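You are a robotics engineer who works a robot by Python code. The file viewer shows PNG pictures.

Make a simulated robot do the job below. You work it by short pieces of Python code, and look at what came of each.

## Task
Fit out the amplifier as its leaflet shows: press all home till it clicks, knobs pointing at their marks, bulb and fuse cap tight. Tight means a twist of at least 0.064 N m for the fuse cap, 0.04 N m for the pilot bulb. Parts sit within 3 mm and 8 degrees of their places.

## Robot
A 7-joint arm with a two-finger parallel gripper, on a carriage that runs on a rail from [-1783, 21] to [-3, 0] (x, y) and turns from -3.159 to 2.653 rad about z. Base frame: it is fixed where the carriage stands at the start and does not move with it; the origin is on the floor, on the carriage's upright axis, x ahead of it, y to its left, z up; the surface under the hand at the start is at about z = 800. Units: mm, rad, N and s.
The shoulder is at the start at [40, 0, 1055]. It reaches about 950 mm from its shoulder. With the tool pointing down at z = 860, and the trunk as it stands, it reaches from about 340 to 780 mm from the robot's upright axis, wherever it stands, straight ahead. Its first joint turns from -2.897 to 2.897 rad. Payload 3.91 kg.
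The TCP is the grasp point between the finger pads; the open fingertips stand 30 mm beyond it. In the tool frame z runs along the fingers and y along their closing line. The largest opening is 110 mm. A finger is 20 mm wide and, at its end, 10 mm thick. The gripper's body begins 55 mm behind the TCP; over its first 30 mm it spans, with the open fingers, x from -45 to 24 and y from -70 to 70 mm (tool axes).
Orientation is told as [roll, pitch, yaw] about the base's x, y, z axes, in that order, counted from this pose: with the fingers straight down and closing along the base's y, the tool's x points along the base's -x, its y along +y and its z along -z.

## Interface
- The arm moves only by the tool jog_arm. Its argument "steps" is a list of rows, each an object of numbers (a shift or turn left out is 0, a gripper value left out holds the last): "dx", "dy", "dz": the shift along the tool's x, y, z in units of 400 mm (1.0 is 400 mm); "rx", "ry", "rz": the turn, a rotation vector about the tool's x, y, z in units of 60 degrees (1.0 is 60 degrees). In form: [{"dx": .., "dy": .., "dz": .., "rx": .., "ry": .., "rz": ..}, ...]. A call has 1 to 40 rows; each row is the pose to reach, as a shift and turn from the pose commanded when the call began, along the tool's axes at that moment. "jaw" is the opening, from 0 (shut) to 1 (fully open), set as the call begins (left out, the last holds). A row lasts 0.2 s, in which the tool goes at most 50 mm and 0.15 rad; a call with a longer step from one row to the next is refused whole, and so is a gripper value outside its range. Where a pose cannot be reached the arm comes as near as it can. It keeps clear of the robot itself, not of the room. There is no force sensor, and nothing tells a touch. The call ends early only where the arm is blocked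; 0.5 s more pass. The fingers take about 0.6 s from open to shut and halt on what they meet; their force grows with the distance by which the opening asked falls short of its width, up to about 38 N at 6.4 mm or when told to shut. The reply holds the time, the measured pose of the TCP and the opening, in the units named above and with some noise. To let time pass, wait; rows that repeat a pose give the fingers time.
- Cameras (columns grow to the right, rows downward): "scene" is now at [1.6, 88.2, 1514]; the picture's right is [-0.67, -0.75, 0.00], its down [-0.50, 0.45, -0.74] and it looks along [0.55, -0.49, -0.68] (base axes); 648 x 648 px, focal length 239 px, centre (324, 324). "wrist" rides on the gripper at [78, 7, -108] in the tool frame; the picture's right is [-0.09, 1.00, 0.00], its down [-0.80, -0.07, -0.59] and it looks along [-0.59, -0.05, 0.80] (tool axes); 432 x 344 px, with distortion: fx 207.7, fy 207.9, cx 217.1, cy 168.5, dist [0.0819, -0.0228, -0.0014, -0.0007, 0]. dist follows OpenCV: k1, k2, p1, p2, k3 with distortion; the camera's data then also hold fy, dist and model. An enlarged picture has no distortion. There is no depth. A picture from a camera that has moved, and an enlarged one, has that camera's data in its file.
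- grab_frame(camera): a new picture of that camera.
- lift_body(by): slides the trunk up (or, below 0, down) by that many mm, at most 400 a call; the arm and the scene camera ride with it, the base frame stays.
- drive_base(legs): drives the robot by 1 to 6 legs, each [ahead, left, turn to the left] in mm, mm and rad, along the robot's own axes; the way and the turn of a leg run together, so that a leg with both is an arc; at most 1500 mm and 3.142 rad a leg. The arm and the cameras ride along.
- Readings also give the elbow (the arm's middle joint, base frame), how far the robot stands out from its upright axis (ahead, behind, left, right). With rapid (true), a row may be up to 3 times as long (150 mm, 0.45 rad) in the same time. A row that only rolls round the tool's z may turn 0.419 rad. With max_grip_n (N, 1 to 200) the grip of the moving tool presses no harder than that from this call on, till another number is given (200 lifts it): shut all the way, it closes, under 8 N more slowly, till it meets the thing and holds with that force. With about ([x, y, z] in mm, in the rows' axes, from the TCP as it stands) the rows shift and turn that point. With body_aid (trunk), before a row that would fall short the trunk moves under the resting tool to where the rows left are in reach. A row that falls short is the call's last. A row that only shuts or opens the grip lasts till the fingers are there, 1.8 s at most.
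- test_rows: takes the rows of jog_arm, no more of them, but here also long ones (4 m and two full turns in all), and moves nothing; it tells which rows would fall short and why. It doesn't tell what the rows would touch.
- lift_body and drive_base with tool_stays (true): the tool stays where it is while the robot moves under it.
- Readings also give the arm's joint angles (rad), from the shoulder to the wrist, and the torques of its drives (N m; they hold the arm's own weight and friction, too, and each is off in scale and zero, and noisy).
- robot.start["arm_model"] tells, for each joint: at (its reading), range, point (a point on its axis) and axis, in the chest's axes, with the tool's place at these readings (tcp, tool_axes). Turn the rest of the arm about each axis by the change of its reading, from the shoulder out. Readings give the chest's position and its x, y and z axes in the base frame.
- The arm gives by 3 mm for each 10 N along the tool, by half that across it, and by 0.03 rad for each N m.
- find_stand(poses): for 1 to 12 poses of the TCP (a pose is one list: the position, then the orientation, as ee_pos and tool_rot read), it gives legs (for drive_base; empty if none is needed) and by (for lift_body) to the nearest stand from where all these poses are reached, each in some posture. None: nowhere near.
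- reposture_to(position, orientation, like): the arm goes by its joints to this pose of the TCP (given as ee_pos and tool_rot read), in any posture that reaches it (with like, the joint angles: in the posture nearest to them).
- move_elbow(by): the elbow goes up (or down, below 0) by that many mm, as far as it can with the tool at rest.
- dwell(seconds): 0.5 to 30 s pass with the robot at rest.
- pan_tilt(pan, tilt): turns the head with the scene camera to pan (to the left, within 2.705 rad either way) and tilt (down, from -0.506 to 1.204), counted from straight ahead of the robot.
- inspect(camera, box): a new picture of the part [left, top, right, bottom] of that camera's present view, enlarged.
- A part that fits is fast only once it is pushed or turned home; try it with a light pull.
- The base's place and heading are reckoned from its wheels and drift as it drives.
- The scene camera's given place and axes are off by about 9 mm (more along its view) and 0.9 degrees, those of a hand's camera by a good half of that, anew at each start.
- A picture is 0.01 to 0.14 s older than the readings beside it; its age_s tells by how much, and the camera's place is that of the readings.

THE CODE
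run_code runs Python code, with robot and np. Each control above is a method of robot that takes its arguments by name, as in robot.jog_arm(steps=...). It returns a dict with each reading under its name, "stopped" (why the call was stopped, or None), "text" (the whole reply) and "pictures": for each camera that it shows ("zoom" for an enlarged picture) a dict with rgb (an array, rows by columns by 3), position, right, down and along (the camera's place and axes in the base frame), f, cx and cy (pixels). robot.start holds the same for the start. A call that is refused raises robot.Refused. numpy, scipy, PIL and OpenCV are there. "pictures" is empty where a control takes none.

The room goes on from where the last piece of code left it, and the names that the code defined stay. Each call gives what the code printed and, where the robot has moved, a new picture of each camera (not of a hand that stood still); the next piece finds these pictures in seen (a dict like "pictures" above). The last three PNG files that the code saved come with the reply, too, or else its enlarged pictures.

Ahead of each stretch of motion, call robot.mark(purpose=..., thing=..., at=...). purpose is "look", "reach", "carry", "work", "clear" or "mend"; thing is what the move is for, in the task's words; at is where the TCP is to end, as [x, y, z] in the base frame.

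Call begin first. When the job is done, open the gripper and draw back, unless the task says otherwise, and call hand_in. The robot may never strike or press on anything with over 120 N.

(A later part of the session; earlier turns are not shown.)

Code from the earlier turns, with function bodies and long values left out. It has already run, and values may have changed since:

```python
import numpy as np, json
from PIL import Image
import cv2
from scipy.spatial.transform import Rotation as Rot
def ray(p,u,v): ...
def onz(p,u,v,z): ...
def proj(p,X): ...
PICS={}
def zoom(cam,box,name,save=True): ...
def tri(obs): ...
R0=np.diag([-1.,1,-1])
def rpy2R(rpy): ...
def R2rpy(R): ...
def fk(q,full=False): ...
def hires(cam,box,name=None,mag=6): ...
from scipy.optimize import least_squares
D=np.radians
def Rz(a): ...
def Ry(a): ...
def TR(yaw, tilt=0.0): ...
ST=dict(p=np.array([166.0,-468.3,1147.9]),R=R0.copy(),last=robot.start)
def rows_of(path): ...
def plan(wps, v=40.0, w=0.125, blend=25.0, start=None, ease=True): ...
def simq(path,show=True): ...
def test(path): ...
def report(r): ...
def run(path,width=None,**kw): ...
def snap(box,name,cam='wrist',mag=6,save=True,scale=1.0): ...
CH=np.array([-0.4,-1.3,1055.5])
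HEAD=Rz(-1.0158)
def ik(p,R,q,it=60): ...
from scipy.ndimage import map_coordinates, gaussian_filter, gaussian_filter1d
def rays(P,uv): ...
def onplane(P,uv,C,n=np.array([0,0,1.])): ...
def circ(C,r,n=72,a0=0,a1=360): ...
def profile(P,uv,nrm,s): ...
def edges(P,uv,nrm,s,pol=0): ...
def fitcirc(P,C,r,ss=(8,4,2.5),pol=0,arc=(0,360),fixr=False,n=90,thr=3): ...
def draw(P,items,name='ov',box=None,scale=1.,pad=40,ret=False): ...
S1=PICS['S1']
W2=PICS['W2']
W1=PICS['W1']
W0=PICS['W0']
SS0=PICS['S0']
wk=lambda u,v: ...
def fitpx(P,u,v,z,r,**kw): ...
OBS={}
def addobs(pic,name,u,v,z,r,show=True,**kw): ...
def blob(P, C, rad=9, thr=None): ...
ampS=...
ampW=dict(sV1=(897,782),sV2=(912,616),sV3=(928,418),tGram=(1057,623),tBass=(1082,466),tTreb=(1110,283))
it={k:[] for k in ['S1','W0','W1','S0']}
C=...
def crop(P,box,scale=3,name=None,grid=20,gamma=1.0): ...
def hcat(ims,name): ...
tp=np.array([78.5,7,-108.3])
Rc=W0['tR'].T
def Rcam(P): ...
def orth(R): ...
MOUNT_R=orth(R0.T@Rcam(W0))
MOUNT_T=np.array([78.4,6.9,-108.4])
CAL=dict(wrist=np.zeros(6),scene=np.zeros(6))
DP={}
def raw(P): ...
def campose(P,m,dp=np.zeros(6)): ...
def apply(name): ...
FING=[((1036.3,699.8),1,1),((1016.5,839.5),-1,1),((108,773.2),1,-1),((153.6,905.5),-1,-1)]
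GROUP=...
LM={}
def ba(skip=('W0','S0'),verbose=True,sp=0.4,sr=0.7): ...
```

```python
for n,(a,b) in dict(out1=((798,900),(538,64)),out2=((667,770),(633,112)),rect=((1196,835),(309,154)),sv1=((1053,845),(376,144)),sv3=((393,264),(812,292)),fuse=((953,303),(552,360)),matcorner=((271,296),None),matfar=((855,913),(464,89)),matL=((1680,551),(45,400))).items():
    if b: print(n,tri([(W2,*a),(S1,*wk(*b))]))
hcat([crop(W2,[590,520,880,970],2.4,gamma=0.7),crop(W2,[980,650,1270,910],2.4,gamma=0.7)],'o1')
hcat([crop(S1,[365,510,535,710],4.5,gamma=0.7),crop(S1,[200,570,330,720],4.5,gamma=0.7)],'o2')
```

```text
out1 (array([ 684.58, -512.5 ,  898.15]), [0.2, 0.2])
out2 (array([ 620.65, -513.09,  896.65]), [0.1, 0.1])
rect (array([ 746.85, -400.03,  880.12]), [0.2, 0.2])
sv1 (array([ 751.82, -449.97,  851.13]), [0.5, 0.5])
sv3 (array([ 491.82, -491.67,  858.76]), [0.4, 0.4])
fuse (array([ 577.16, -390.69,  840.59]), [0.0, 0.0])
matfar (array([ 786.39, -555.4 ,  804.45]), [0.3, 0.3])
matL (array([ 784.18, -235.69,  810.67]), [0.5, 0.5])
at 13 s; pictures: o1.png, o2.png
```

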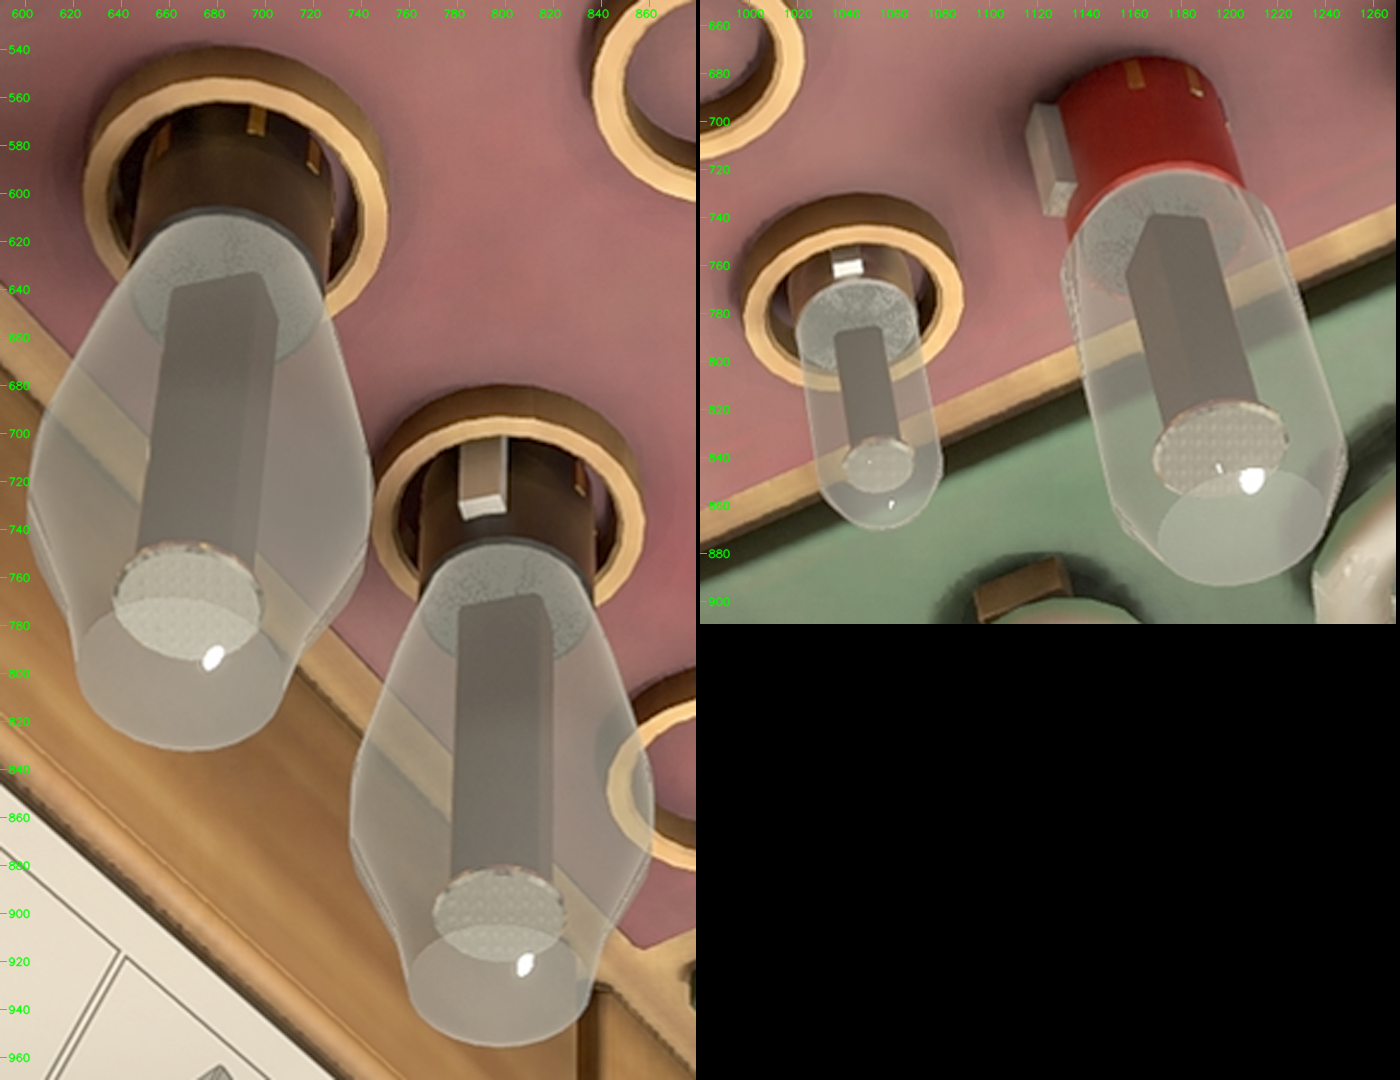

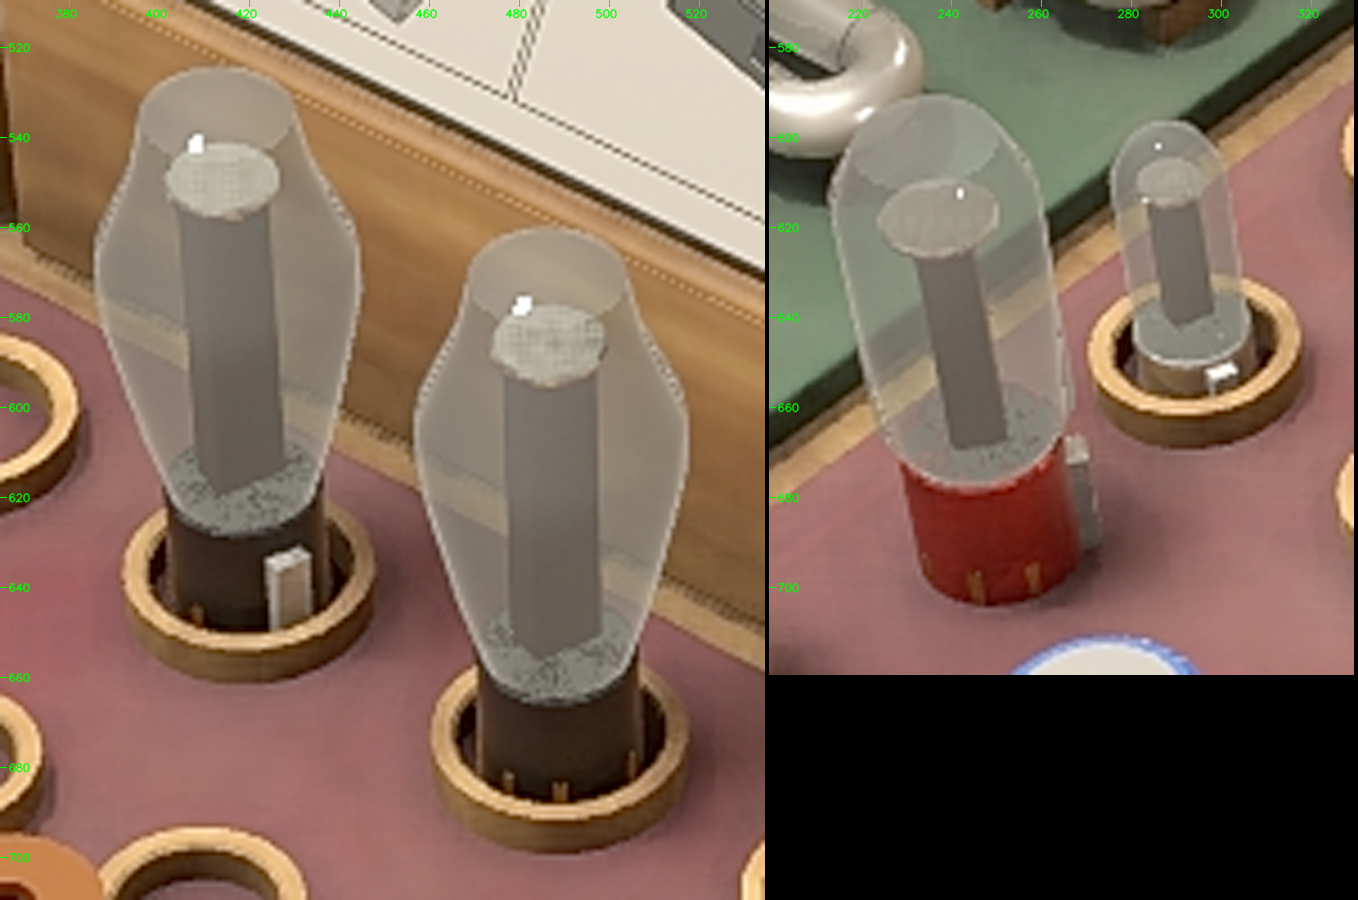

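```python
def rz_of(P,uv,C):
    # closest approach of the rays to the vertical axis through C: (signed radius, height)
    d=rays(P,uv);o=P['position'];h=d[:,:2];t=((np.array(C[:2])-o[:2])@h.T)/(h*h).sum(1)
    X=o+d*t[:,None];e=X[:,:2]-C[:2]
    return np.stack([(h[:,0]*e[:,1]-h[:,1]*e[:,0])/np.linalg.norm(h,axis=1),X[:,2]],1)
def oncyl(P,uv,C,r):
    # front hit of the rays on the upright cylinder: (bearing in degrees, height)
    d=rays(P,uv);o=P['position'];h=d[:,:2];m=o[:2]-np.array(C[:2]);a=(h*h).sum(1);b=h@m;c=m@m-r*r
    t=(-b-np.sqrt(np.maximum(b*b-a*c,0)))/a;X=o+d*t[:,None]
    return np.stack([np.degrees(np.arctan2(X[:,1]-C[1],X[:,0]-C[0]))%360,X[:,2]],1)
PT_={}
for n,(a,b,r_) in dict(out1=((798.5,900),(414.8,549.5),9),out2=((668,770),(486.5,586),9),rect=((1196,836.5),(237.3,618),9),sv1=((1053.5,843),(288.3,610),5)).items():
    X,_=tri([(W2,*a),(S1,*b)]);addobs('W2','m_'+n,*a,X[2],r_,ss=(4,2.5,2));addobs('S1','m_'+n,*b,X[2],r_,ss=(2.5,2,1.5));PT_[n]=X;print(n,X,_)
C=PT_['out2']
print(rz_of(W2,[(602,730),(745,720),(622,785),(710,795),(644,620),(729,615),(643,612),(726,652)],C))
print(rz_of(S1,[(457,603),(517.5,603),(468,577),(505.5,577),(471,660),(507,660)],C))
print('base top',oncyl(W2,[(685,606)],C,12.5),'pins',oncyl(W2,[(659,584),(696.5,575),(720,589)],C,12.8),oncyl(S1,[(478,681),(489,683.5),(505,677)],C,12.8))
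C=PT_['out1'];print('key1',oncyl(W2,[(790.5,727),(832,724)],C,15.5),oncyl(S1,[(429.5,634.5)],C,15.5),oncyl(W2,[(832,724)],C,12.8))
C=PT_['rect'];print('rect',rz_of(W2,[(1129,760),(1218,745),(1151,840),(1248,838),(1130,700),(1201,700)],C),oncyl(W2,[(1165,674),(1178,717),(1161,685),(1186,689)],C,12.6),oncyl(S1,[(250,703.5),(245.5,696.5),(258,695)],C,12.6))
print('keytop',tri([(W2,1130,731),(S1,268,668.5)]))
for n,z,r_,a,b in [('out1',915,12,(797,930),None),('out2',915,12,(666,800),None),('rect',897,12,(1202,868),None)]:
    print(n,'top',rz_of(W2,[a],PT_[n]))
```

```text
W2 m_out1 [ 683.04 -511.49  900.06] r 8.83 res 0.24 in 0.81
S1 m_out1 [ 683.01 -510.84  900.06] r 8.76 res 0.27 in 0.92
out1 [ 682.53 -511.03  900.06] [0.1, 0.1]
W2 m_out2 [ 620.62 -512.79  897.08] r 8.89 res 0.38 in 0.69
S1 m_out2 [ 620.74 -512.8   897.08] r 8.75 res 0.42 in 0.84
out2 [ 620.52 -512.59  897.08] [0.1, 0.1]
W2 m_rect [ 747.74 -400.32  880.07] r 8.94 res 0.37 in 0.77
S1 m_rect [ 747.75 -400.52  880.07] r 9.07 res 0.27 in 0.96
rect [ 747.42 -400.27  880.07] [0.1, 0.1]
W2 m_sv1 [ 751.8  -449.33  851.5 ] r 5.45 res 0.40 in 0.88
S1 m_sv1 [ 751.57 -449.77  851.5 ] r 5.70 res 0.37 in 0.98
sv1 [ 751.57 -449.45  851.5 ] [0.2, 0.2]
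[[-19.99 885.95]
 [ 20.73 872.05]
 [-12.12 906.53]
 [ 12.27 905.58]
 [-13.09 829.18]
 [ 13.46 819.06]
 [-13.78 825.16]
 [ 13.47 838.97]]
[[ 20.54 883.31]
 [-20.74 882.03]
 [ 12.36 905.46]
 [-12.81 904.72]
 [ 12.52 830.19]
 [-13.   829.33]]
base top [[139.24 835.26]] pins [[185.06 819.65]
 [128.37 818.  ]
 [ 87.61 817.27]] [[ 90.64 818.83]
 [128.18 818.75]
 [191.07 818.32]]
key1 [[157.83 834.28]
 [101.21 827.47]] [[156.4  833.72]] [[ 87.15 822.05]]
rect [[-14.88 836.55]
 [ 14.75 842.36]
 [-13.95 876.54]
 [ 15.08 887.48]
 [ -9.65 805.49]
 [ 13.78 817.58]] [[148.99 811.66]
 [147.82 835.25]
 [159.76 817.41]
 [118.38 818.18]] [[130.51 811.73]
 [120.38 818.51]
 [160.66 818.02]]
keytop (array([ 736.74, -410.26,  831.81]), [0.4, 0.4])
out1 top [[ -0.25 912.85]]
out2 top [[  0.31 909.43]]
rect top [[ -0.77 893.88]]
at 13 s; pictures: none, as the robot has not moved
```

```python
def w_tool():
    m=CAL['wrist'];return MOUNT_T+MOUNT_R@m[:3],MOUNT_R@Rot.from_rotvec(m[3:]/1000).as_matrix()
def tooldir(P,u,v):
    tm,Rm=w_tool();return tm,Rm@np.array([(u-P['cx'])/P['f'],(v-P['cy'])/P['f'],1])
for uv in [(1066,698),(1110,700),(1135,720),(1205,812),(1268,816),(1340,900),(1499,1070)]:
    o,d=tooldir(W0,*uv);print(uv,o+d*(10.5-o[0])/d[0])
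# transformers, leaflet stand
for n,(a,b) in dict(tA1=((639,513),(1379,569)),tA2=((750,511),(1338,627)),tA3=((633,251),(1525,647)),tA4=((752,246),(1487,708)),tB1=((748,1052),(937,398)),tB2=((670,1056),(975,343))).items(): print(n,tri([(W0,*a),(S1,*wk(*b))]))
for n,uv,z in [('standbase',(1094,394),800),('standtop',(1112,292),850),('amp_fl',(560,636),861),('amp_fr',(1290,1130),861),('amp_br',(1518,707),861),('tB_l',(812,320),915),('tB_l2',(851,277),915)]: print(n,onplane(S1,[wk(*uv)],[0,0,z])[0])
lf=lambda u,v:(350+u/2,40+v/2)
print('leaf',tri([(S1,*lf(665,1167)),(W2,177,537)]),tri([(S1,*lf(505,1088)),(W2,385,715)]),tri([(S1,*lf(260,983)),(W2,639,918)]))
for n,uv,z in [('can1',(214,214),869),('cap2',(448,544),882.3),('knob4',(371,541),827.7),('jewel',(487,501),841),('sv2',(657,465),858),('plug',(626,309),838),('bulb',(631,437),818),('fcap',(461,439),826),('sOutA',(1252,606),873),('sOutB',(1129,540),873),('sRect',(1015,477),873),('sCapA',(873,547),873),('sCapB',(779,493),873),('sPlug',(747,645),871),('sFuse',(669,578),882)]:
    print(n,onplane(S1,[wk(*uv)],[0,0,z])[0])
```

```text
(1066, 698) [10.5  58.45 28.09]
(1110, 700) [10.5  62.96 26.71]
(1135, 720) [10.5  63.9  21.41]
(1205, 812) [10.5  63.51  1.27]
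(1268, 816) [10.5  68.83 -0.3 ]
(1340, 900) [ 10.5   68.69 -14.73]
(1499, 1070) [ 10.5   69.36 -36.89]
tA1 (array([ 193.93, -454.02,  911.46]), [0.6, 0.6])
tA2 (array([ 197.11, -423.19,  905.16]), [1.5, 1.5])
tA3 (array([ 132.72, -452.03,  911.41]), [0.7, 0.7])
tA4 (array([ 134.82, -422.52,  903.91]), [0.4, 0.4])
tB1 (array([ 384.94, -425.55,  914.5 ]), [2.8, 2.8])
tB2 (array([ 382.76, -454.85,  921.18]), [0.7, 0.7])
standbase [ 364.17 -568.4   800.  ]
standtop [ 374.86 -590.97  850.  ]
amp_fl [ 459.46 -256.84  861.  ]
amp_fr [ 127.72 -251.09  861.  ]
amp_br [ 124.58 -465.32  861.  ]
tB_l [ 451.87 -429.08  915.  ]
tB_l2 [ 453.11 -462.72  915.  ]
leaf (array([ 502.66, -575.23,  881.73]), [0.2, 0.2]) (array([ 568.06, -574.29,  884.19]), [0.4, 0.4]) (array([ 673.54, -571.13,  883.42]), [0.5, 0.5])
can1 [ 762.87 -345.61  869.  ]
cap2 [ 517.16 -253.59  882.3 ]
knob4 [ 578.79 -261.53  827.7 ]
jewel [ 543.72 -304.07  841.  ]
sv2 [ 485.4  -357.24  858.  ]
plug [ 571.46 -442.52  838.  ]
bulb [ 527.25 -389.76  818.  ]
fcap [ 588.09 -333.76  826.  ]
sOutA [ 231.53 -436.81  873.  ]
sOutB [ 289.02 -436.87  873.  ]
sRect [ 346.08 -437.84  873.  ]
sCapA [ 375.38 -367.15  873.  ]
sCapB [ 424.8  -367.18  873.  ]
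sPlug [ 390.12 -294.81  871.  ]
sFuse [ 431.53 -296.09  882.  ]
at 13 s; pictures: none, as the robot has not moved
```

```python
ZM=811.;ZA=861.
PROF=dict(out=[(0,13),(24,13),(62,20.2),(72,20.7),(92,13),(102,12.5)],rect=[(0,13),(24,13),(30,15),(76,15),(85,12)],cap=[(0,11),(18,11),(18.1,15),(72,15)],sv=[(0,9),(14,9),(14.1,9.5),(50,9.5),(56,4)],can=[(0,15),(58,15)],knob=[(0,13.2),(17,13.2)],jewel=[(0,11),(30,11)],fcap=[(0,9.5),(16,9.5)],plug=[(0,13),(31,13)],fuse=[(0,2.6),(31,2.6)],bulb=[(0,5.5),(24,5.5)])
OBJ=dict(out1=('out',683,-511,ZM),out2=('out',620.6,-512.7,ZM),rect=('rect',747.7,-400.4,ZM),cap1=('cap',654.3,-338.5,ZM),cap2=('cap',517.2,-253.6,ZM),sv1=('sv',751.7,-449.5,ZM-5),sv2=('sv',485.4,-357.2,ZM),sv3=('sv',491.8,-491.7,ZM),can1=('can',762.9,-345.6,ZM),can2=('can',626.9,-393,ZM),can3=('can',547.5,-348.4,ZM),knob1=('knob',752.7,-279.5,ZM),knob2=('knob',702.9,-279,ZM),knob3=('knob',641.9,-288.4,ZM),knob4=('knob',578.8,-261.5,ZM),jewel=('jewel',543.7,-304,ZM),fcap=('fcap',588,-333.3,ZM),plug=('plug',571.5,-442.5,ZM),fuse=('fuse',577.2,-390.7,ZM),bulb=('bulb',527.3,-389.8,ZM))
BOX=dict(table=[(105,-760,700),(1500,-215,803)],mat=[(470,-556,800),(787,-233,ZM)],amp=[(124,-468,800),(460,-251,ZA)],trA=[(131,-455,ZA),(198,-420,914)],trAb=[(139,-467,ZA),(190,-408,903)],trB=[(382,-458,ZA),(454,-423,920)],trBb=[(391,-470,ZA),(445,-410,909)],stand=[(362,-760,800),(1220,-560,852)])
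def boxpts(lo,hi,st=4.):
    g=[np.linspace(a,b,max(2,int(np.ceil((b-a)/st))+1)) for a,b in zip(lo,hi)]
    G=np.stack(np.meshgrid(*g,indexing='ij'),-1);m=np.ones(G.shape[:3],bool);m[1:-1,1:-1,1:-1]=False
    return G[m]
def hand_pts(w):
    h=w/2;parts={}
    f=np.vstack([boxpts((-10,h,0),(10,h+10,30),3),boxpts((-12,h,-40),(12,h+15,0),3),boxpts((-15,h-2,-55),(15,h+16,-40))])
    parts['fingers']=np.vstack([f,f*[1,-1,1]])
    parts['body']=np.vstack([boxpts((-24,-70,-85),(24,70,-55),6),boxpts((-45,-25,-110),(-24,25,-72),6),boxpts((-42,-42,-205),(42,42,-85),10)])
    parts['camera']=boxpts((62,-12,-140),(108,28,-95),6)
    return parts
def sdf_rev(X,o):
    pr=np.array(PROF[o[0]]);r=np.hypot(X[:,0]-o[1],X[:,1]-o[2]);z=X[:,2]-o[3]
    zz=np.linspace(0,pr[-1,0],30);rr=np.interp(zz,pr[:,0],pr[:,1])
    d=np.hypot(np.maximum(r[:,None]-rr,0),np.maximum(np.abs(z[:,None]-zz)-zz[1]/2,0)).min(1)
    return d
def clear(path,w,ign=(),held=None,top=4,show=True):
    res={};HP=hand_pts(w)
    if held is not None: HP['held']=held
    pp=[]
    for i,(p,R) in enumerate(path):
        if i>0: pp.append(((p+path[i-1][0])/2,Rot.from_matrix([R,path[i-1][1]]).mean().as_matrix(),i-.5))
        pp.append((p,R,i))
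    for p,R,i in pp:
        for hn,H in HP.items():
            X=H@R.T+p;zmin=X[:,2].min();lo=X.min(0);hi=X.max(0)
            def put(n,d):
                if (hn,n) not in res or d<res[(hn,n)][0]: res[(hn,n)]=(round(float(d),1),i)
            for n,o in OBJ.items():
                if n in ign or (hn,n) in ign: continue
                if zmin>o[3]+PROF[o[0]][-1][0]+40 or not(lo[0]-60<o[1]<hi[0]+60 and lo[1]-60<o[2]<hi[1]+60): continue
                put(n,sdf_rev(X,o).min())
            for n,(a,b) in BOX.items():
                if n in ign or (hn,n) in ign: continue
                put(n,np.linalg.norm(np.maximum(np.maximum(np.array(a)-X,X-np.array(b)),0),axis=1).min())
            m=(X[:,0]>350)&(X[:,2]>850)&(X[:,2]<1170)
            if m.any(): put('leaflet',((X[m,1]+572)*0.92+(X[m,2]-883)*0.39).min())
    out=sorted([(v,k) for k,v in res.items()])[:top]
    if show: print('clear',out)
    return out
def tcp_for(G,R,dz): return np.array(G,float)-R[:,2]*dz
print('leaf top',tri([(S1,*lf(258,66)),(SS0,*( (lambda u:u)(np.array([0,0]))))])[0] if False else '', onplane(S1,[lf(1418,420),lf(258,66)],[502,-575,881.7],np.array([0,0.92,0.39])),onplane(S1,[lf(1418,420),lf(258,66)],[502,-575,881.7],np.array([0,0.87,0.5])))
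Rg=TR(-38,25);G=np.array([683,-511,879.]);pg=tcp_for(G,Rg,17)
pre=pg-Rg[:,2]*30+[0,0,35]
path=plan([(pre,Rg)]);test(path);clear(path,62)
p2=plan([(pg-Rg[:,2]*20,Rg),(pg,Rg)],start=(pre,Rg),v=20);clear(p2,62,ign=['out1']);test(path+p2)
```

```text
leaf top  [[ 356.71 -687.66 1147.46]
 [ 758.24 -688.16 1148.64]] [[ 365.46 -718.98 1132.22]
 [ 783.66 -719.64 1133.38]]
rows 8 q end [-0.32  1.08  0.21  0.77 -0.25  0.87  0.15] max err 0.0001 margin [2.54 0.98 2.25 0.73 2.61 1.01 2.85]
every row is in reach
clear [((20.1, 6), ('fingers', 'out2')), ((24.1, 7), ('fingers', 'out1')), ((45.1, 7), ('fingers', 'leaflet')), ((69.6, 7), ('body', 'leaflet'))]
clear [((5.2, 4.5), ('fingers', 'out2')), ((13.6, 5), ('fingers', 'leaflet')), ((19.4, 5), ('body', 'out2')), ((20.2, 5), ('fingers', 'stand'))]
rows 14 q end [-0.33  1.21  0.2   0.69 -0.26  0.82  0.15] max err 0.0001 margin [2.53 0.85 2.25 0.65 2.6  1.01 2.85]
every row is in reach
at 13 s; pictures: scene, wrist
```

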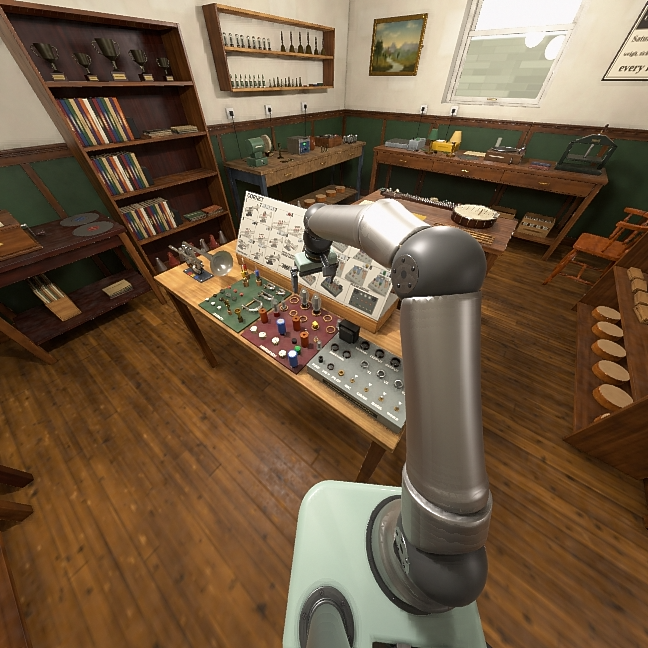

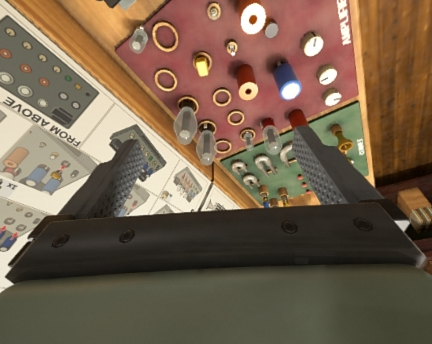

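```python
Rg=TR(-36,24);pg=tcp_for(G,Rg,17);pre=pg-Rg[:,2]*15+[0,0,45]
path=plan([(pre,Rg)]);clear(path,110,top=2)
robot.mark(purpose='reach',thing='output valve',at=pg.tolist())
r=run(path,width=56)
P=snap([60,0,380,215],'W3',save=False);apply('W3')
def model_pts(o,step=1):
    return np.vstack([circ([o[1],o[2],o[3]+z],r_,60) for z,r_ in PROF[o[0]]])
draw(P,[model_pts(OBJ['out1']),model_pts(OBJ['out2']),model_pts(OBJ['rect'])]+[circ(LM[n][:3],LM[n][3]) for n in GROUP['ring']],'o1',box=[0,0,1900,1260],scale=0.8)
```

```text
clear [((21.5, 7), ('fingers', 'leaflet')), ((25.2, 5.5), ('fingers', 'out2'))]
t 14.9 stopped None pos [ 672.1 -502.4  955. ] pos-cmd [-0.37  0.95  1.77] rot-cmd(deg) [-0.06  0.18 -0.11] width 56.3
  q [-0.325, 1.138, 0.215, 0.658, -0.237, 0.942, 0.087] tau [0.4, -28.29, 0.88, -8.58, -0.12, -0.62, -0.02]
at 15 s; pictures: scene, wrist, o1.png
```

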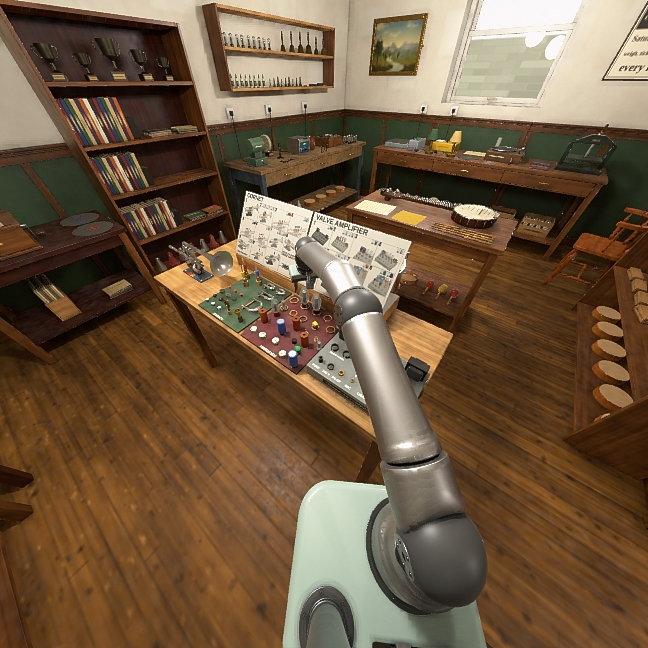

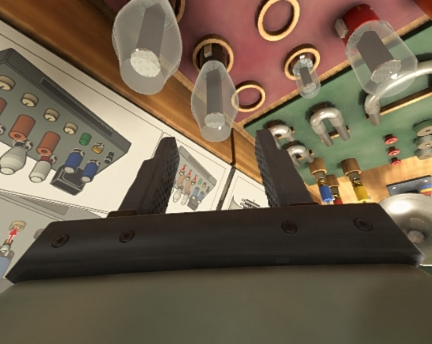

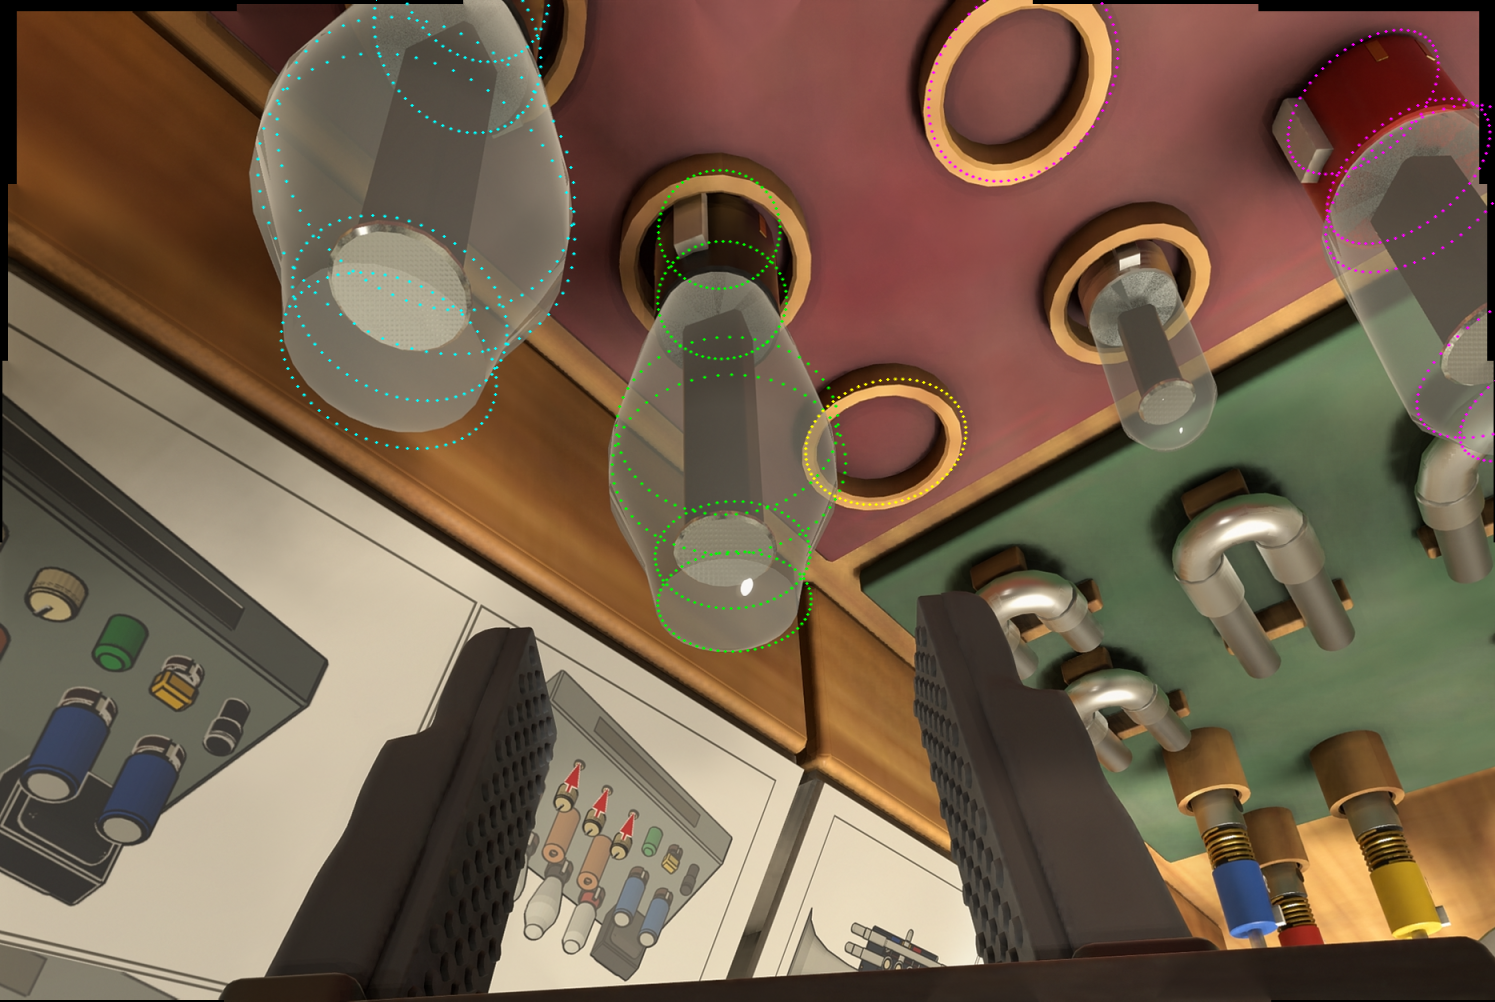

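```python
def observe(pic,name,ss=(10,5,2.5),pol=-1,minfr=0.45,show=True,arc=(0,360)):
    P=PICS[pic];L=LM[name];uv=proj(P,L[:3])[0]
    if not(0<uv[0]<P['rgb'].shape[1] and 0<uv[1]<P['rgb'].shape[0]): return None
    if name[0]=='t':
        C,a=blob(P,L[:3]);
        if 36<a<48: OBS[(pic,name)]=dict(uv=proj(P,C)[0],k=None,C=C)
        if show: print(pic,name,C-L[:3],a)
        return circ(C,1,12)
    C,rr,res,fr=fitcirc(P,L[:3],L[3],ss=ss,pol=pol,arc=arc)
    if show: print(pic,name,'d',C-L[:3],'dr %.2f res %.2f in %.2f'%(rr-L[3],res,fr))
    if fr>minfr and abs(rr-L[3])<0.6: OBS[(pic,name)]=dict(uv=proj(P,C)[0],k=rr/abs(C[2]-P['position'][2]),C=C,r=rr,res=res,fr=fr)
    return circ(C,rr)
for k in [k for k in OBS if k[1].startswith('m_')]: del OBS[k]
W3=PICS['W3']
for n,uvs,r_ in [('ringO1',dict(W2=(802,738),S1=(420,637),W3=(895,325)),20.4),('ringS1',dict(W2=(1044,777),S1=(294,648),W3=(1411,367)),16.9),('ringO2',dict(W2=(689,605),S1=(489,673)),20.4)]:
    for pic,uv in uvs.items(): addobs(pic,n,*uv,818,r_,pol=-1,ss=(8,4,2.5) if pic!='S1' else (3,2,2))
    GROUP['ring'].append(n)
observe('W3','ringD');observe('W3','ringE')
ba(verbose=False)
print(LM['ringO1'],LM['ringO2'],LM['ringS1'])
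hcat([crop(W3,[740,170,1070,830],1.8,gamma=0.7),crop(W3,[1560,20,1860,330],2.4,gamma=0.7),crop(W3,[1290,230,1540,580],2.0,gamma=0.7)],'o1')
```

```text
W2 ringO1 [ 685.53 -513.18  818.  ] r 20.38 res 0.16 in 0.74
S1 ringO1 [ 685.63 -513.35  818.  ] r 20.50 res 0.17 in 0.83
W3 ringO1 [ 683.38 -513.41  818.  ] r 20.81 res 1.08 in 0.30
W2 ringS1 [ 751.08 -449.04  818.  ] r 16.90 res 0.09 in 0.92
S1 ringS1 [ 751.13 -449.11  818.  ] r 16.97 res 0.08 in 0.92
W3 ringS1 [ 751.82 -450.28  818.  ] r 17.01 res 0.19 in 0.91
W2 ringO2 [ 620.7  -512.62  818.  ] r 20.40 res 0.15 in 0.78
S1 ringO2 [ 620.73 -512.58  818.  ] r 20.40 res 0.13 in 0.77
W3 ringD d [ 0.24 -1.2   0.  ] dr 0.01 res 0.18 in 0.82
W3 ringE d [ 0.9  -1.77  0.  ] dr 0.12 res 0.24 in 1.00
cost 7.348544229150736 n 251 131
wrist [ 1.54 -1.45  2.65  0.16 -4.32 -1.23] +- [0.41 0.61 1.45 1.87 2.15 2.  ]
scene [ -5.63  -0.2  -10.38   3.19  -2.17  -8.18] +- [2.17 1.56 1.78 1.81 2.32 1.98]
finger [ 9.74  0.85 29.85] cam in tool [  77.86    8.39 -105.41]
S1 [ 0.    0.04  0.03 -0.02  0.01  0.04] rms px 0.06 22
W1 [ 0.1   0.05 -0.13  0.01  0.05  0.06] rms px 0.05 6
W2 [-0.12 -0.22  0.31 -0.34 -0.23 -0.09] rms px 0.04 15
W3 [ 0.02  0.13 -0.21  0.22  0.21  0.  ] rms px 0.06 3
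[ 684.64 -514.03  819.83   20.32] [ 619.9  -513.31  819.83   20.33] [ 750.05 -450.04  819.83   16.86]
at 15 s; pictures: o1.png
```

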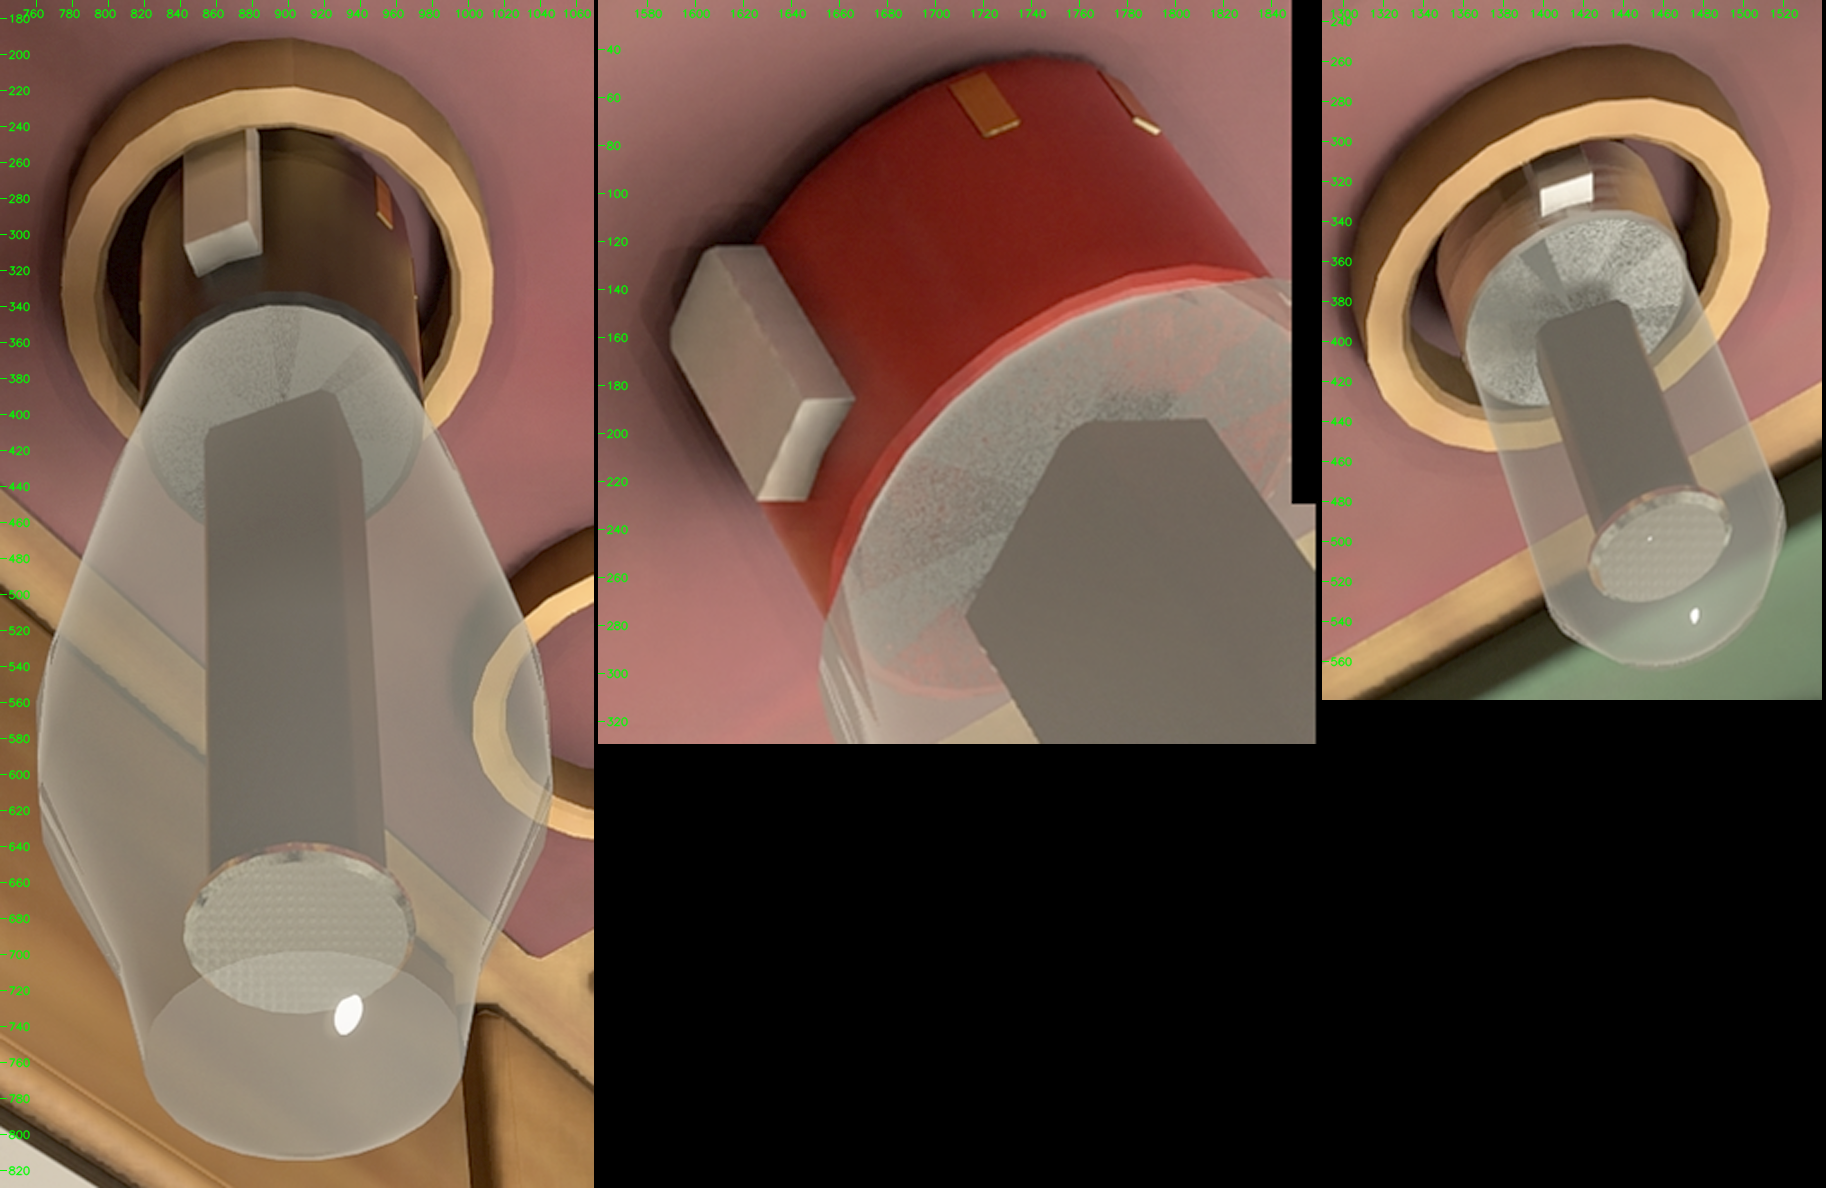

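```python
def toolpose(name,adj=True):
    P=PICS[name];o,R=raw(P);dp=DP.get(name,np.zeros(6)) if adj else np.zeros(6)
    Rt=Rot.from_rotvec(dp[3:]/1000).as_matrix()@R@MOUNT_R.T
    return o+dp[:3]-Rt@MOUNT_T,Rt
def fkw(q):
    p,R=fk(np.array(q));return HEAD@p+CH,HEAD@R
def cmpp(names):
    for k in names:
        P=PICS[k];p,R=toolpose(k,False)
        print(k,'cam-cmd',p-P['cp'],np.degrees(Rot.from_matrix(R@P['cR'].T).as_rotvec()),'cam-read',p-P['tp'],'cam-fk',p-fkw(P['q'])[0],np.degrees(Rot.from_matrix(R@fkw(P['q'])[1].T).as_rotvec()))
cmpp(['W1','W2','W3'])
C=LM['ringO1'][:3]
for z in (838,839,840,841): print(z,fitcirc(W3,[C[0],C[1],z],12,ss=(8,4,2.5),pol=-1,arc=(80,200)))
print(rz_of(W3,[(762,600),(1046,600),(807,710),(1002,700),(821,760),(998,750),(819,340),(972,345)],C))
X=onplane(W3,[(843,305),(879,293),(851,323),(886,311)],[0,0,836]);print(X-C,np.degrees(np.arctan2(*(X.mean(0)-C)[1::-1])))
print(fitcirc(W3,[C[0],C[1],911],12,ss=(12,5,2.5),pol=0),fitcirc(W3,[C[0],C[1],913],12,ss=(12,5,2.5),pol=0))
```

```text
W1 cam-cmd [-0.35  0.75 -0.09] [-0.12 -0.06 -0.03] cam-read [-0.35  0.75 -0.09] cam-fk [ 0.07  1.93 -1.19] [ 0.05  0.03 -0.01]
W2 cam-cmd [-0.25 -2.19  0.84] [-0.08 -0.05  0.1 ] cam-read [-0.15 -0.49  0.24] cam-fk [0.45 0.13 0.33] [-0.14 -0.11  0.14]
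W3 cam-cmd [-1.11 -0.44  0.78] [-0.14  0.15 -0.02] cam-read [-0.74 -1.39 -0.99] cam-fk [-0.83  0.72 -0.39] [-0.1   0.06  0.  ]
838 (array([ 684.24, -513.54,  838.  ]), np.float64(11.768448804068546), 0.12145049232454458, 1.0)
839 (array([ 683.69, -513.07,  839.  ]), np.float64(11.70324803915682), 0.12145295170115608, 1.0)
840 (array([ 683.13, -512.61,  840.  ]), np.float64(11.638327337959776), 0.1239497575991659, 1.0)
841 (array([ 682.57, -512.13,  841.  ]), np.float64(11.559030032419562), 0.12629954758029133, 1.0)
[[-20.22 883.32]
 [ 20.72 885.25]
 [-13.5  902.63]
 [ 13.31 901.91]
 [-11.51 911.11]
 [ 12.23 910.47]
 [-12.66 820.59]
 [ 13.21 823.41]]
[[-17.76   5.12  16.17]
 [-15.49  10.46  16.17]
 [-14.85   4.03  16.17]
 [-12.68   9.34  16.17]] 154.52969919497377
(array([ 684.5 , -513.63,  911.  ]), np.float64(11.987636285018759), 0.34981280853549934, 0.9444444444444444) (array([ 682.64, -512.07,  913.  ]), np.float64(11.76446884101984), 0.3442213375596513, 0.9444444444444444)
at 15 s; pictures: none, as the robot has not moved
```

```python
ZM=812.8;ZA=862.5
PROF['out']=[(0,13),(24.5,13),(24.6,11.8),(68,20.5),(72,20.5),(89,13.4),(98,12)]
OBJ['out1']=('out',684.6,-514,ZM);OBJ['out2']=('out',619.9,-513.3,ZM)
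OFF=np.array([-0.7,-0.9,0.7])
G=np.array([684.6,-514.0,883.]);pg=tcp_for(G,Rg,17)-OFF
path=plan([(pg+[0,0,25]-Rg[:,2]*4,Rg),(pg,Rg)],v=18);clear(path,56,ign=['out1']);clear(path,56,top=2)
robot.mark(purpose='reach',thing='output valve',at=pg.tolist())
r=run(path)
P=snap([120,10,320,215],'W4',save=False);apply('W4')
observe('W4','ringO1');observe('W4','ringE');observe('W4','ringS1');cmpp(['W4'])
draw(P,[model_pts(OBJ['out1'])],'o1',box=[0,0,1900,1260],scale=0.8)
```

```text
clear [((13.1, 5), ('fingers', 'out2')), ((14.8, 5), ('fingers', 'leaflet')), ((22.6, 5), ('fingers', 'stand')), ((25.8, 5), ('body', 'out2'))]
clear [((6.4, 5), ('fingers', 'out1')), ((13.1, 5), ('fingers', 'out2'))]
t 16.4 stopped None pos [ 681.2 -509.4  898.4] pos-cmd [ 1.49 -0.36  0.57] rot-cmd(deg) [-0.15  0.24 -0.16] width 56.3
  q [-0.335, 1.253, 0.206, 0.578, -0.239, 0.908, 0.08] tau [-0.04, -28.43, 1.18, -9.0, 0.0, -0.52, -0.04]
W4 ringO1 d [1.47 0.36 0.  ] dr -0.00 res 0.30 in 0.76
W4 ringE d [1.44 0.13 0.  ] dr -0.01 res 0.29 in 0.86
W4 ringS1 d [1.71 0.2  0.  ] dr 0.09 res 0.21 in 0.50
W4 cam-cmd [ 1.65 -1.41  2.47] [-0.06  0.22 -0.11] cam-read [ 0.16 -1.04  1.9 ] cam-fk [1.62 0.84 1.6 ] [-0.01 -0.08 -0.05]
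at 16 s; pictures: scene, wrist, o1.png
```

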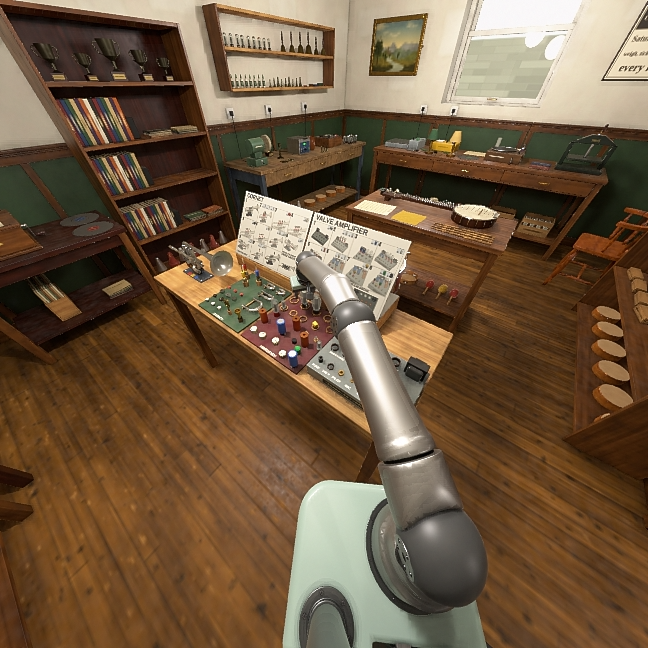

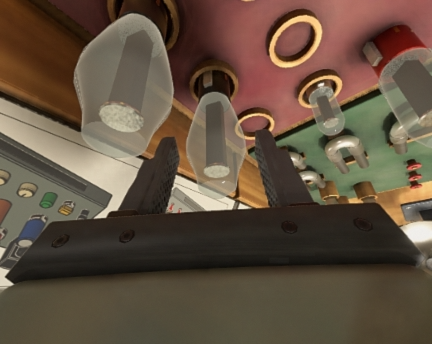

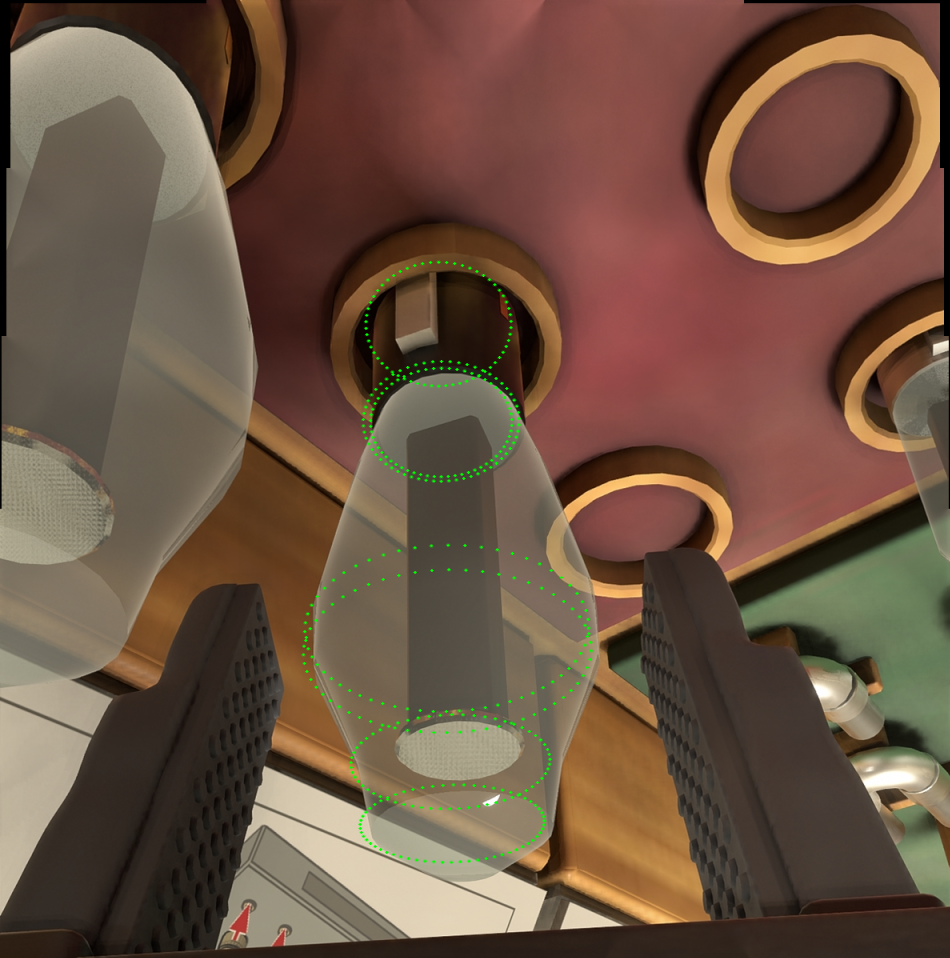

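```python
def hold(n=1): return [(ST['p'].copy(),ST['R'].copy())]*n
def grip(N=30,**kw): return run(hold(),width=0,max_grip_n=N,**kw)
def held_pts(kind,B,Rp):
    pr=np.array(PROF[kind]);zz=np.linspace(0,pr[-1,0],14)
    return np.vstack([circ([0,0,z],np.interp(z,pr[:,0],pr[:,1]),16) for z in zz])@Rp.T+B
OFF=np.array([-0.2,-1.2,1.0])
r=grip(30)
P=snap([150,30,290,200],'W5',save=False);apply('W5')
# part frame: origin at the bottom centre, z up, x along the key
HB=Rg.T@(np.array([684.6,-514,ZM])-(ST['p']+OFF));HR=Rg.T@Rz(D(155))
def pose_for(B,key):
    R=Rz(D(key))@HR.T;return np.array(B,float)-R@HB-OFF,R
SOCK=dict(sOutA=[230.7,-437.5,874],sOutB=[288.2,-437.8,874],sRect=[345.3,-438.4,874])
pt,Rt=pose_for(np.array(SOCK['sOutB'])+[0,0,14],89.4)
p0=ST['p'].copy();mid=Rot.from_matrix([Rg,Rt]).mean().as_matrix()
path=plan([(p0+[0,0,30],Rg,20),(p0+[-25,35,125],Rg),(np.array([400,-400,p0[2]+140]),Rz(D(-52))@Rg),(pt+[0,0,60],Rt),(pt,Rt,25)])
test(path);clear(path,41,ign=['out1',('held','mat')],held=held_pts('out',HB,HR),top=6)
hcat([crop(PICS['W4'],[330,250,850,1150],0.9),crop(P,[150,130,670,1030],0.9)],'o1')
```

```text
t 17.2 stopped None pos [ 681.3 -509.3  898.5] pos-cmd [ 1.59 -0.26  0.67] rot-cmd(deg) [-0.06  0.18 -0.11] width 39.6
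  q [-0.335, 1.253, 0.208, 0.578, -0.239, 0.906, 0.08] tau [0.47, -28.94, 1.19, -8.37, 0.0, -0.64, -0.02]
rows 19 q end [-0.5   0.34 -0.36  2.09 -0.44  0.52  1.29] max err 0.0001 margin [2.31 0.82 2.21 0.47 2.42 1.08 1.71]
every row is in reach
clear [((13.9, 0), ('held', 'table')), ((15.2, 0), ('fingers', 'out2')), ((22.3, 0), ('fingers', 'leaflet')), ((22.9, 3), ('held', 'out2')), ((26.0, 18), ('held', 'amp')), ((28.5, 9.5), ('held', 'trB'))]
at 17 s; pictures: scene, wrist, o1.png
```

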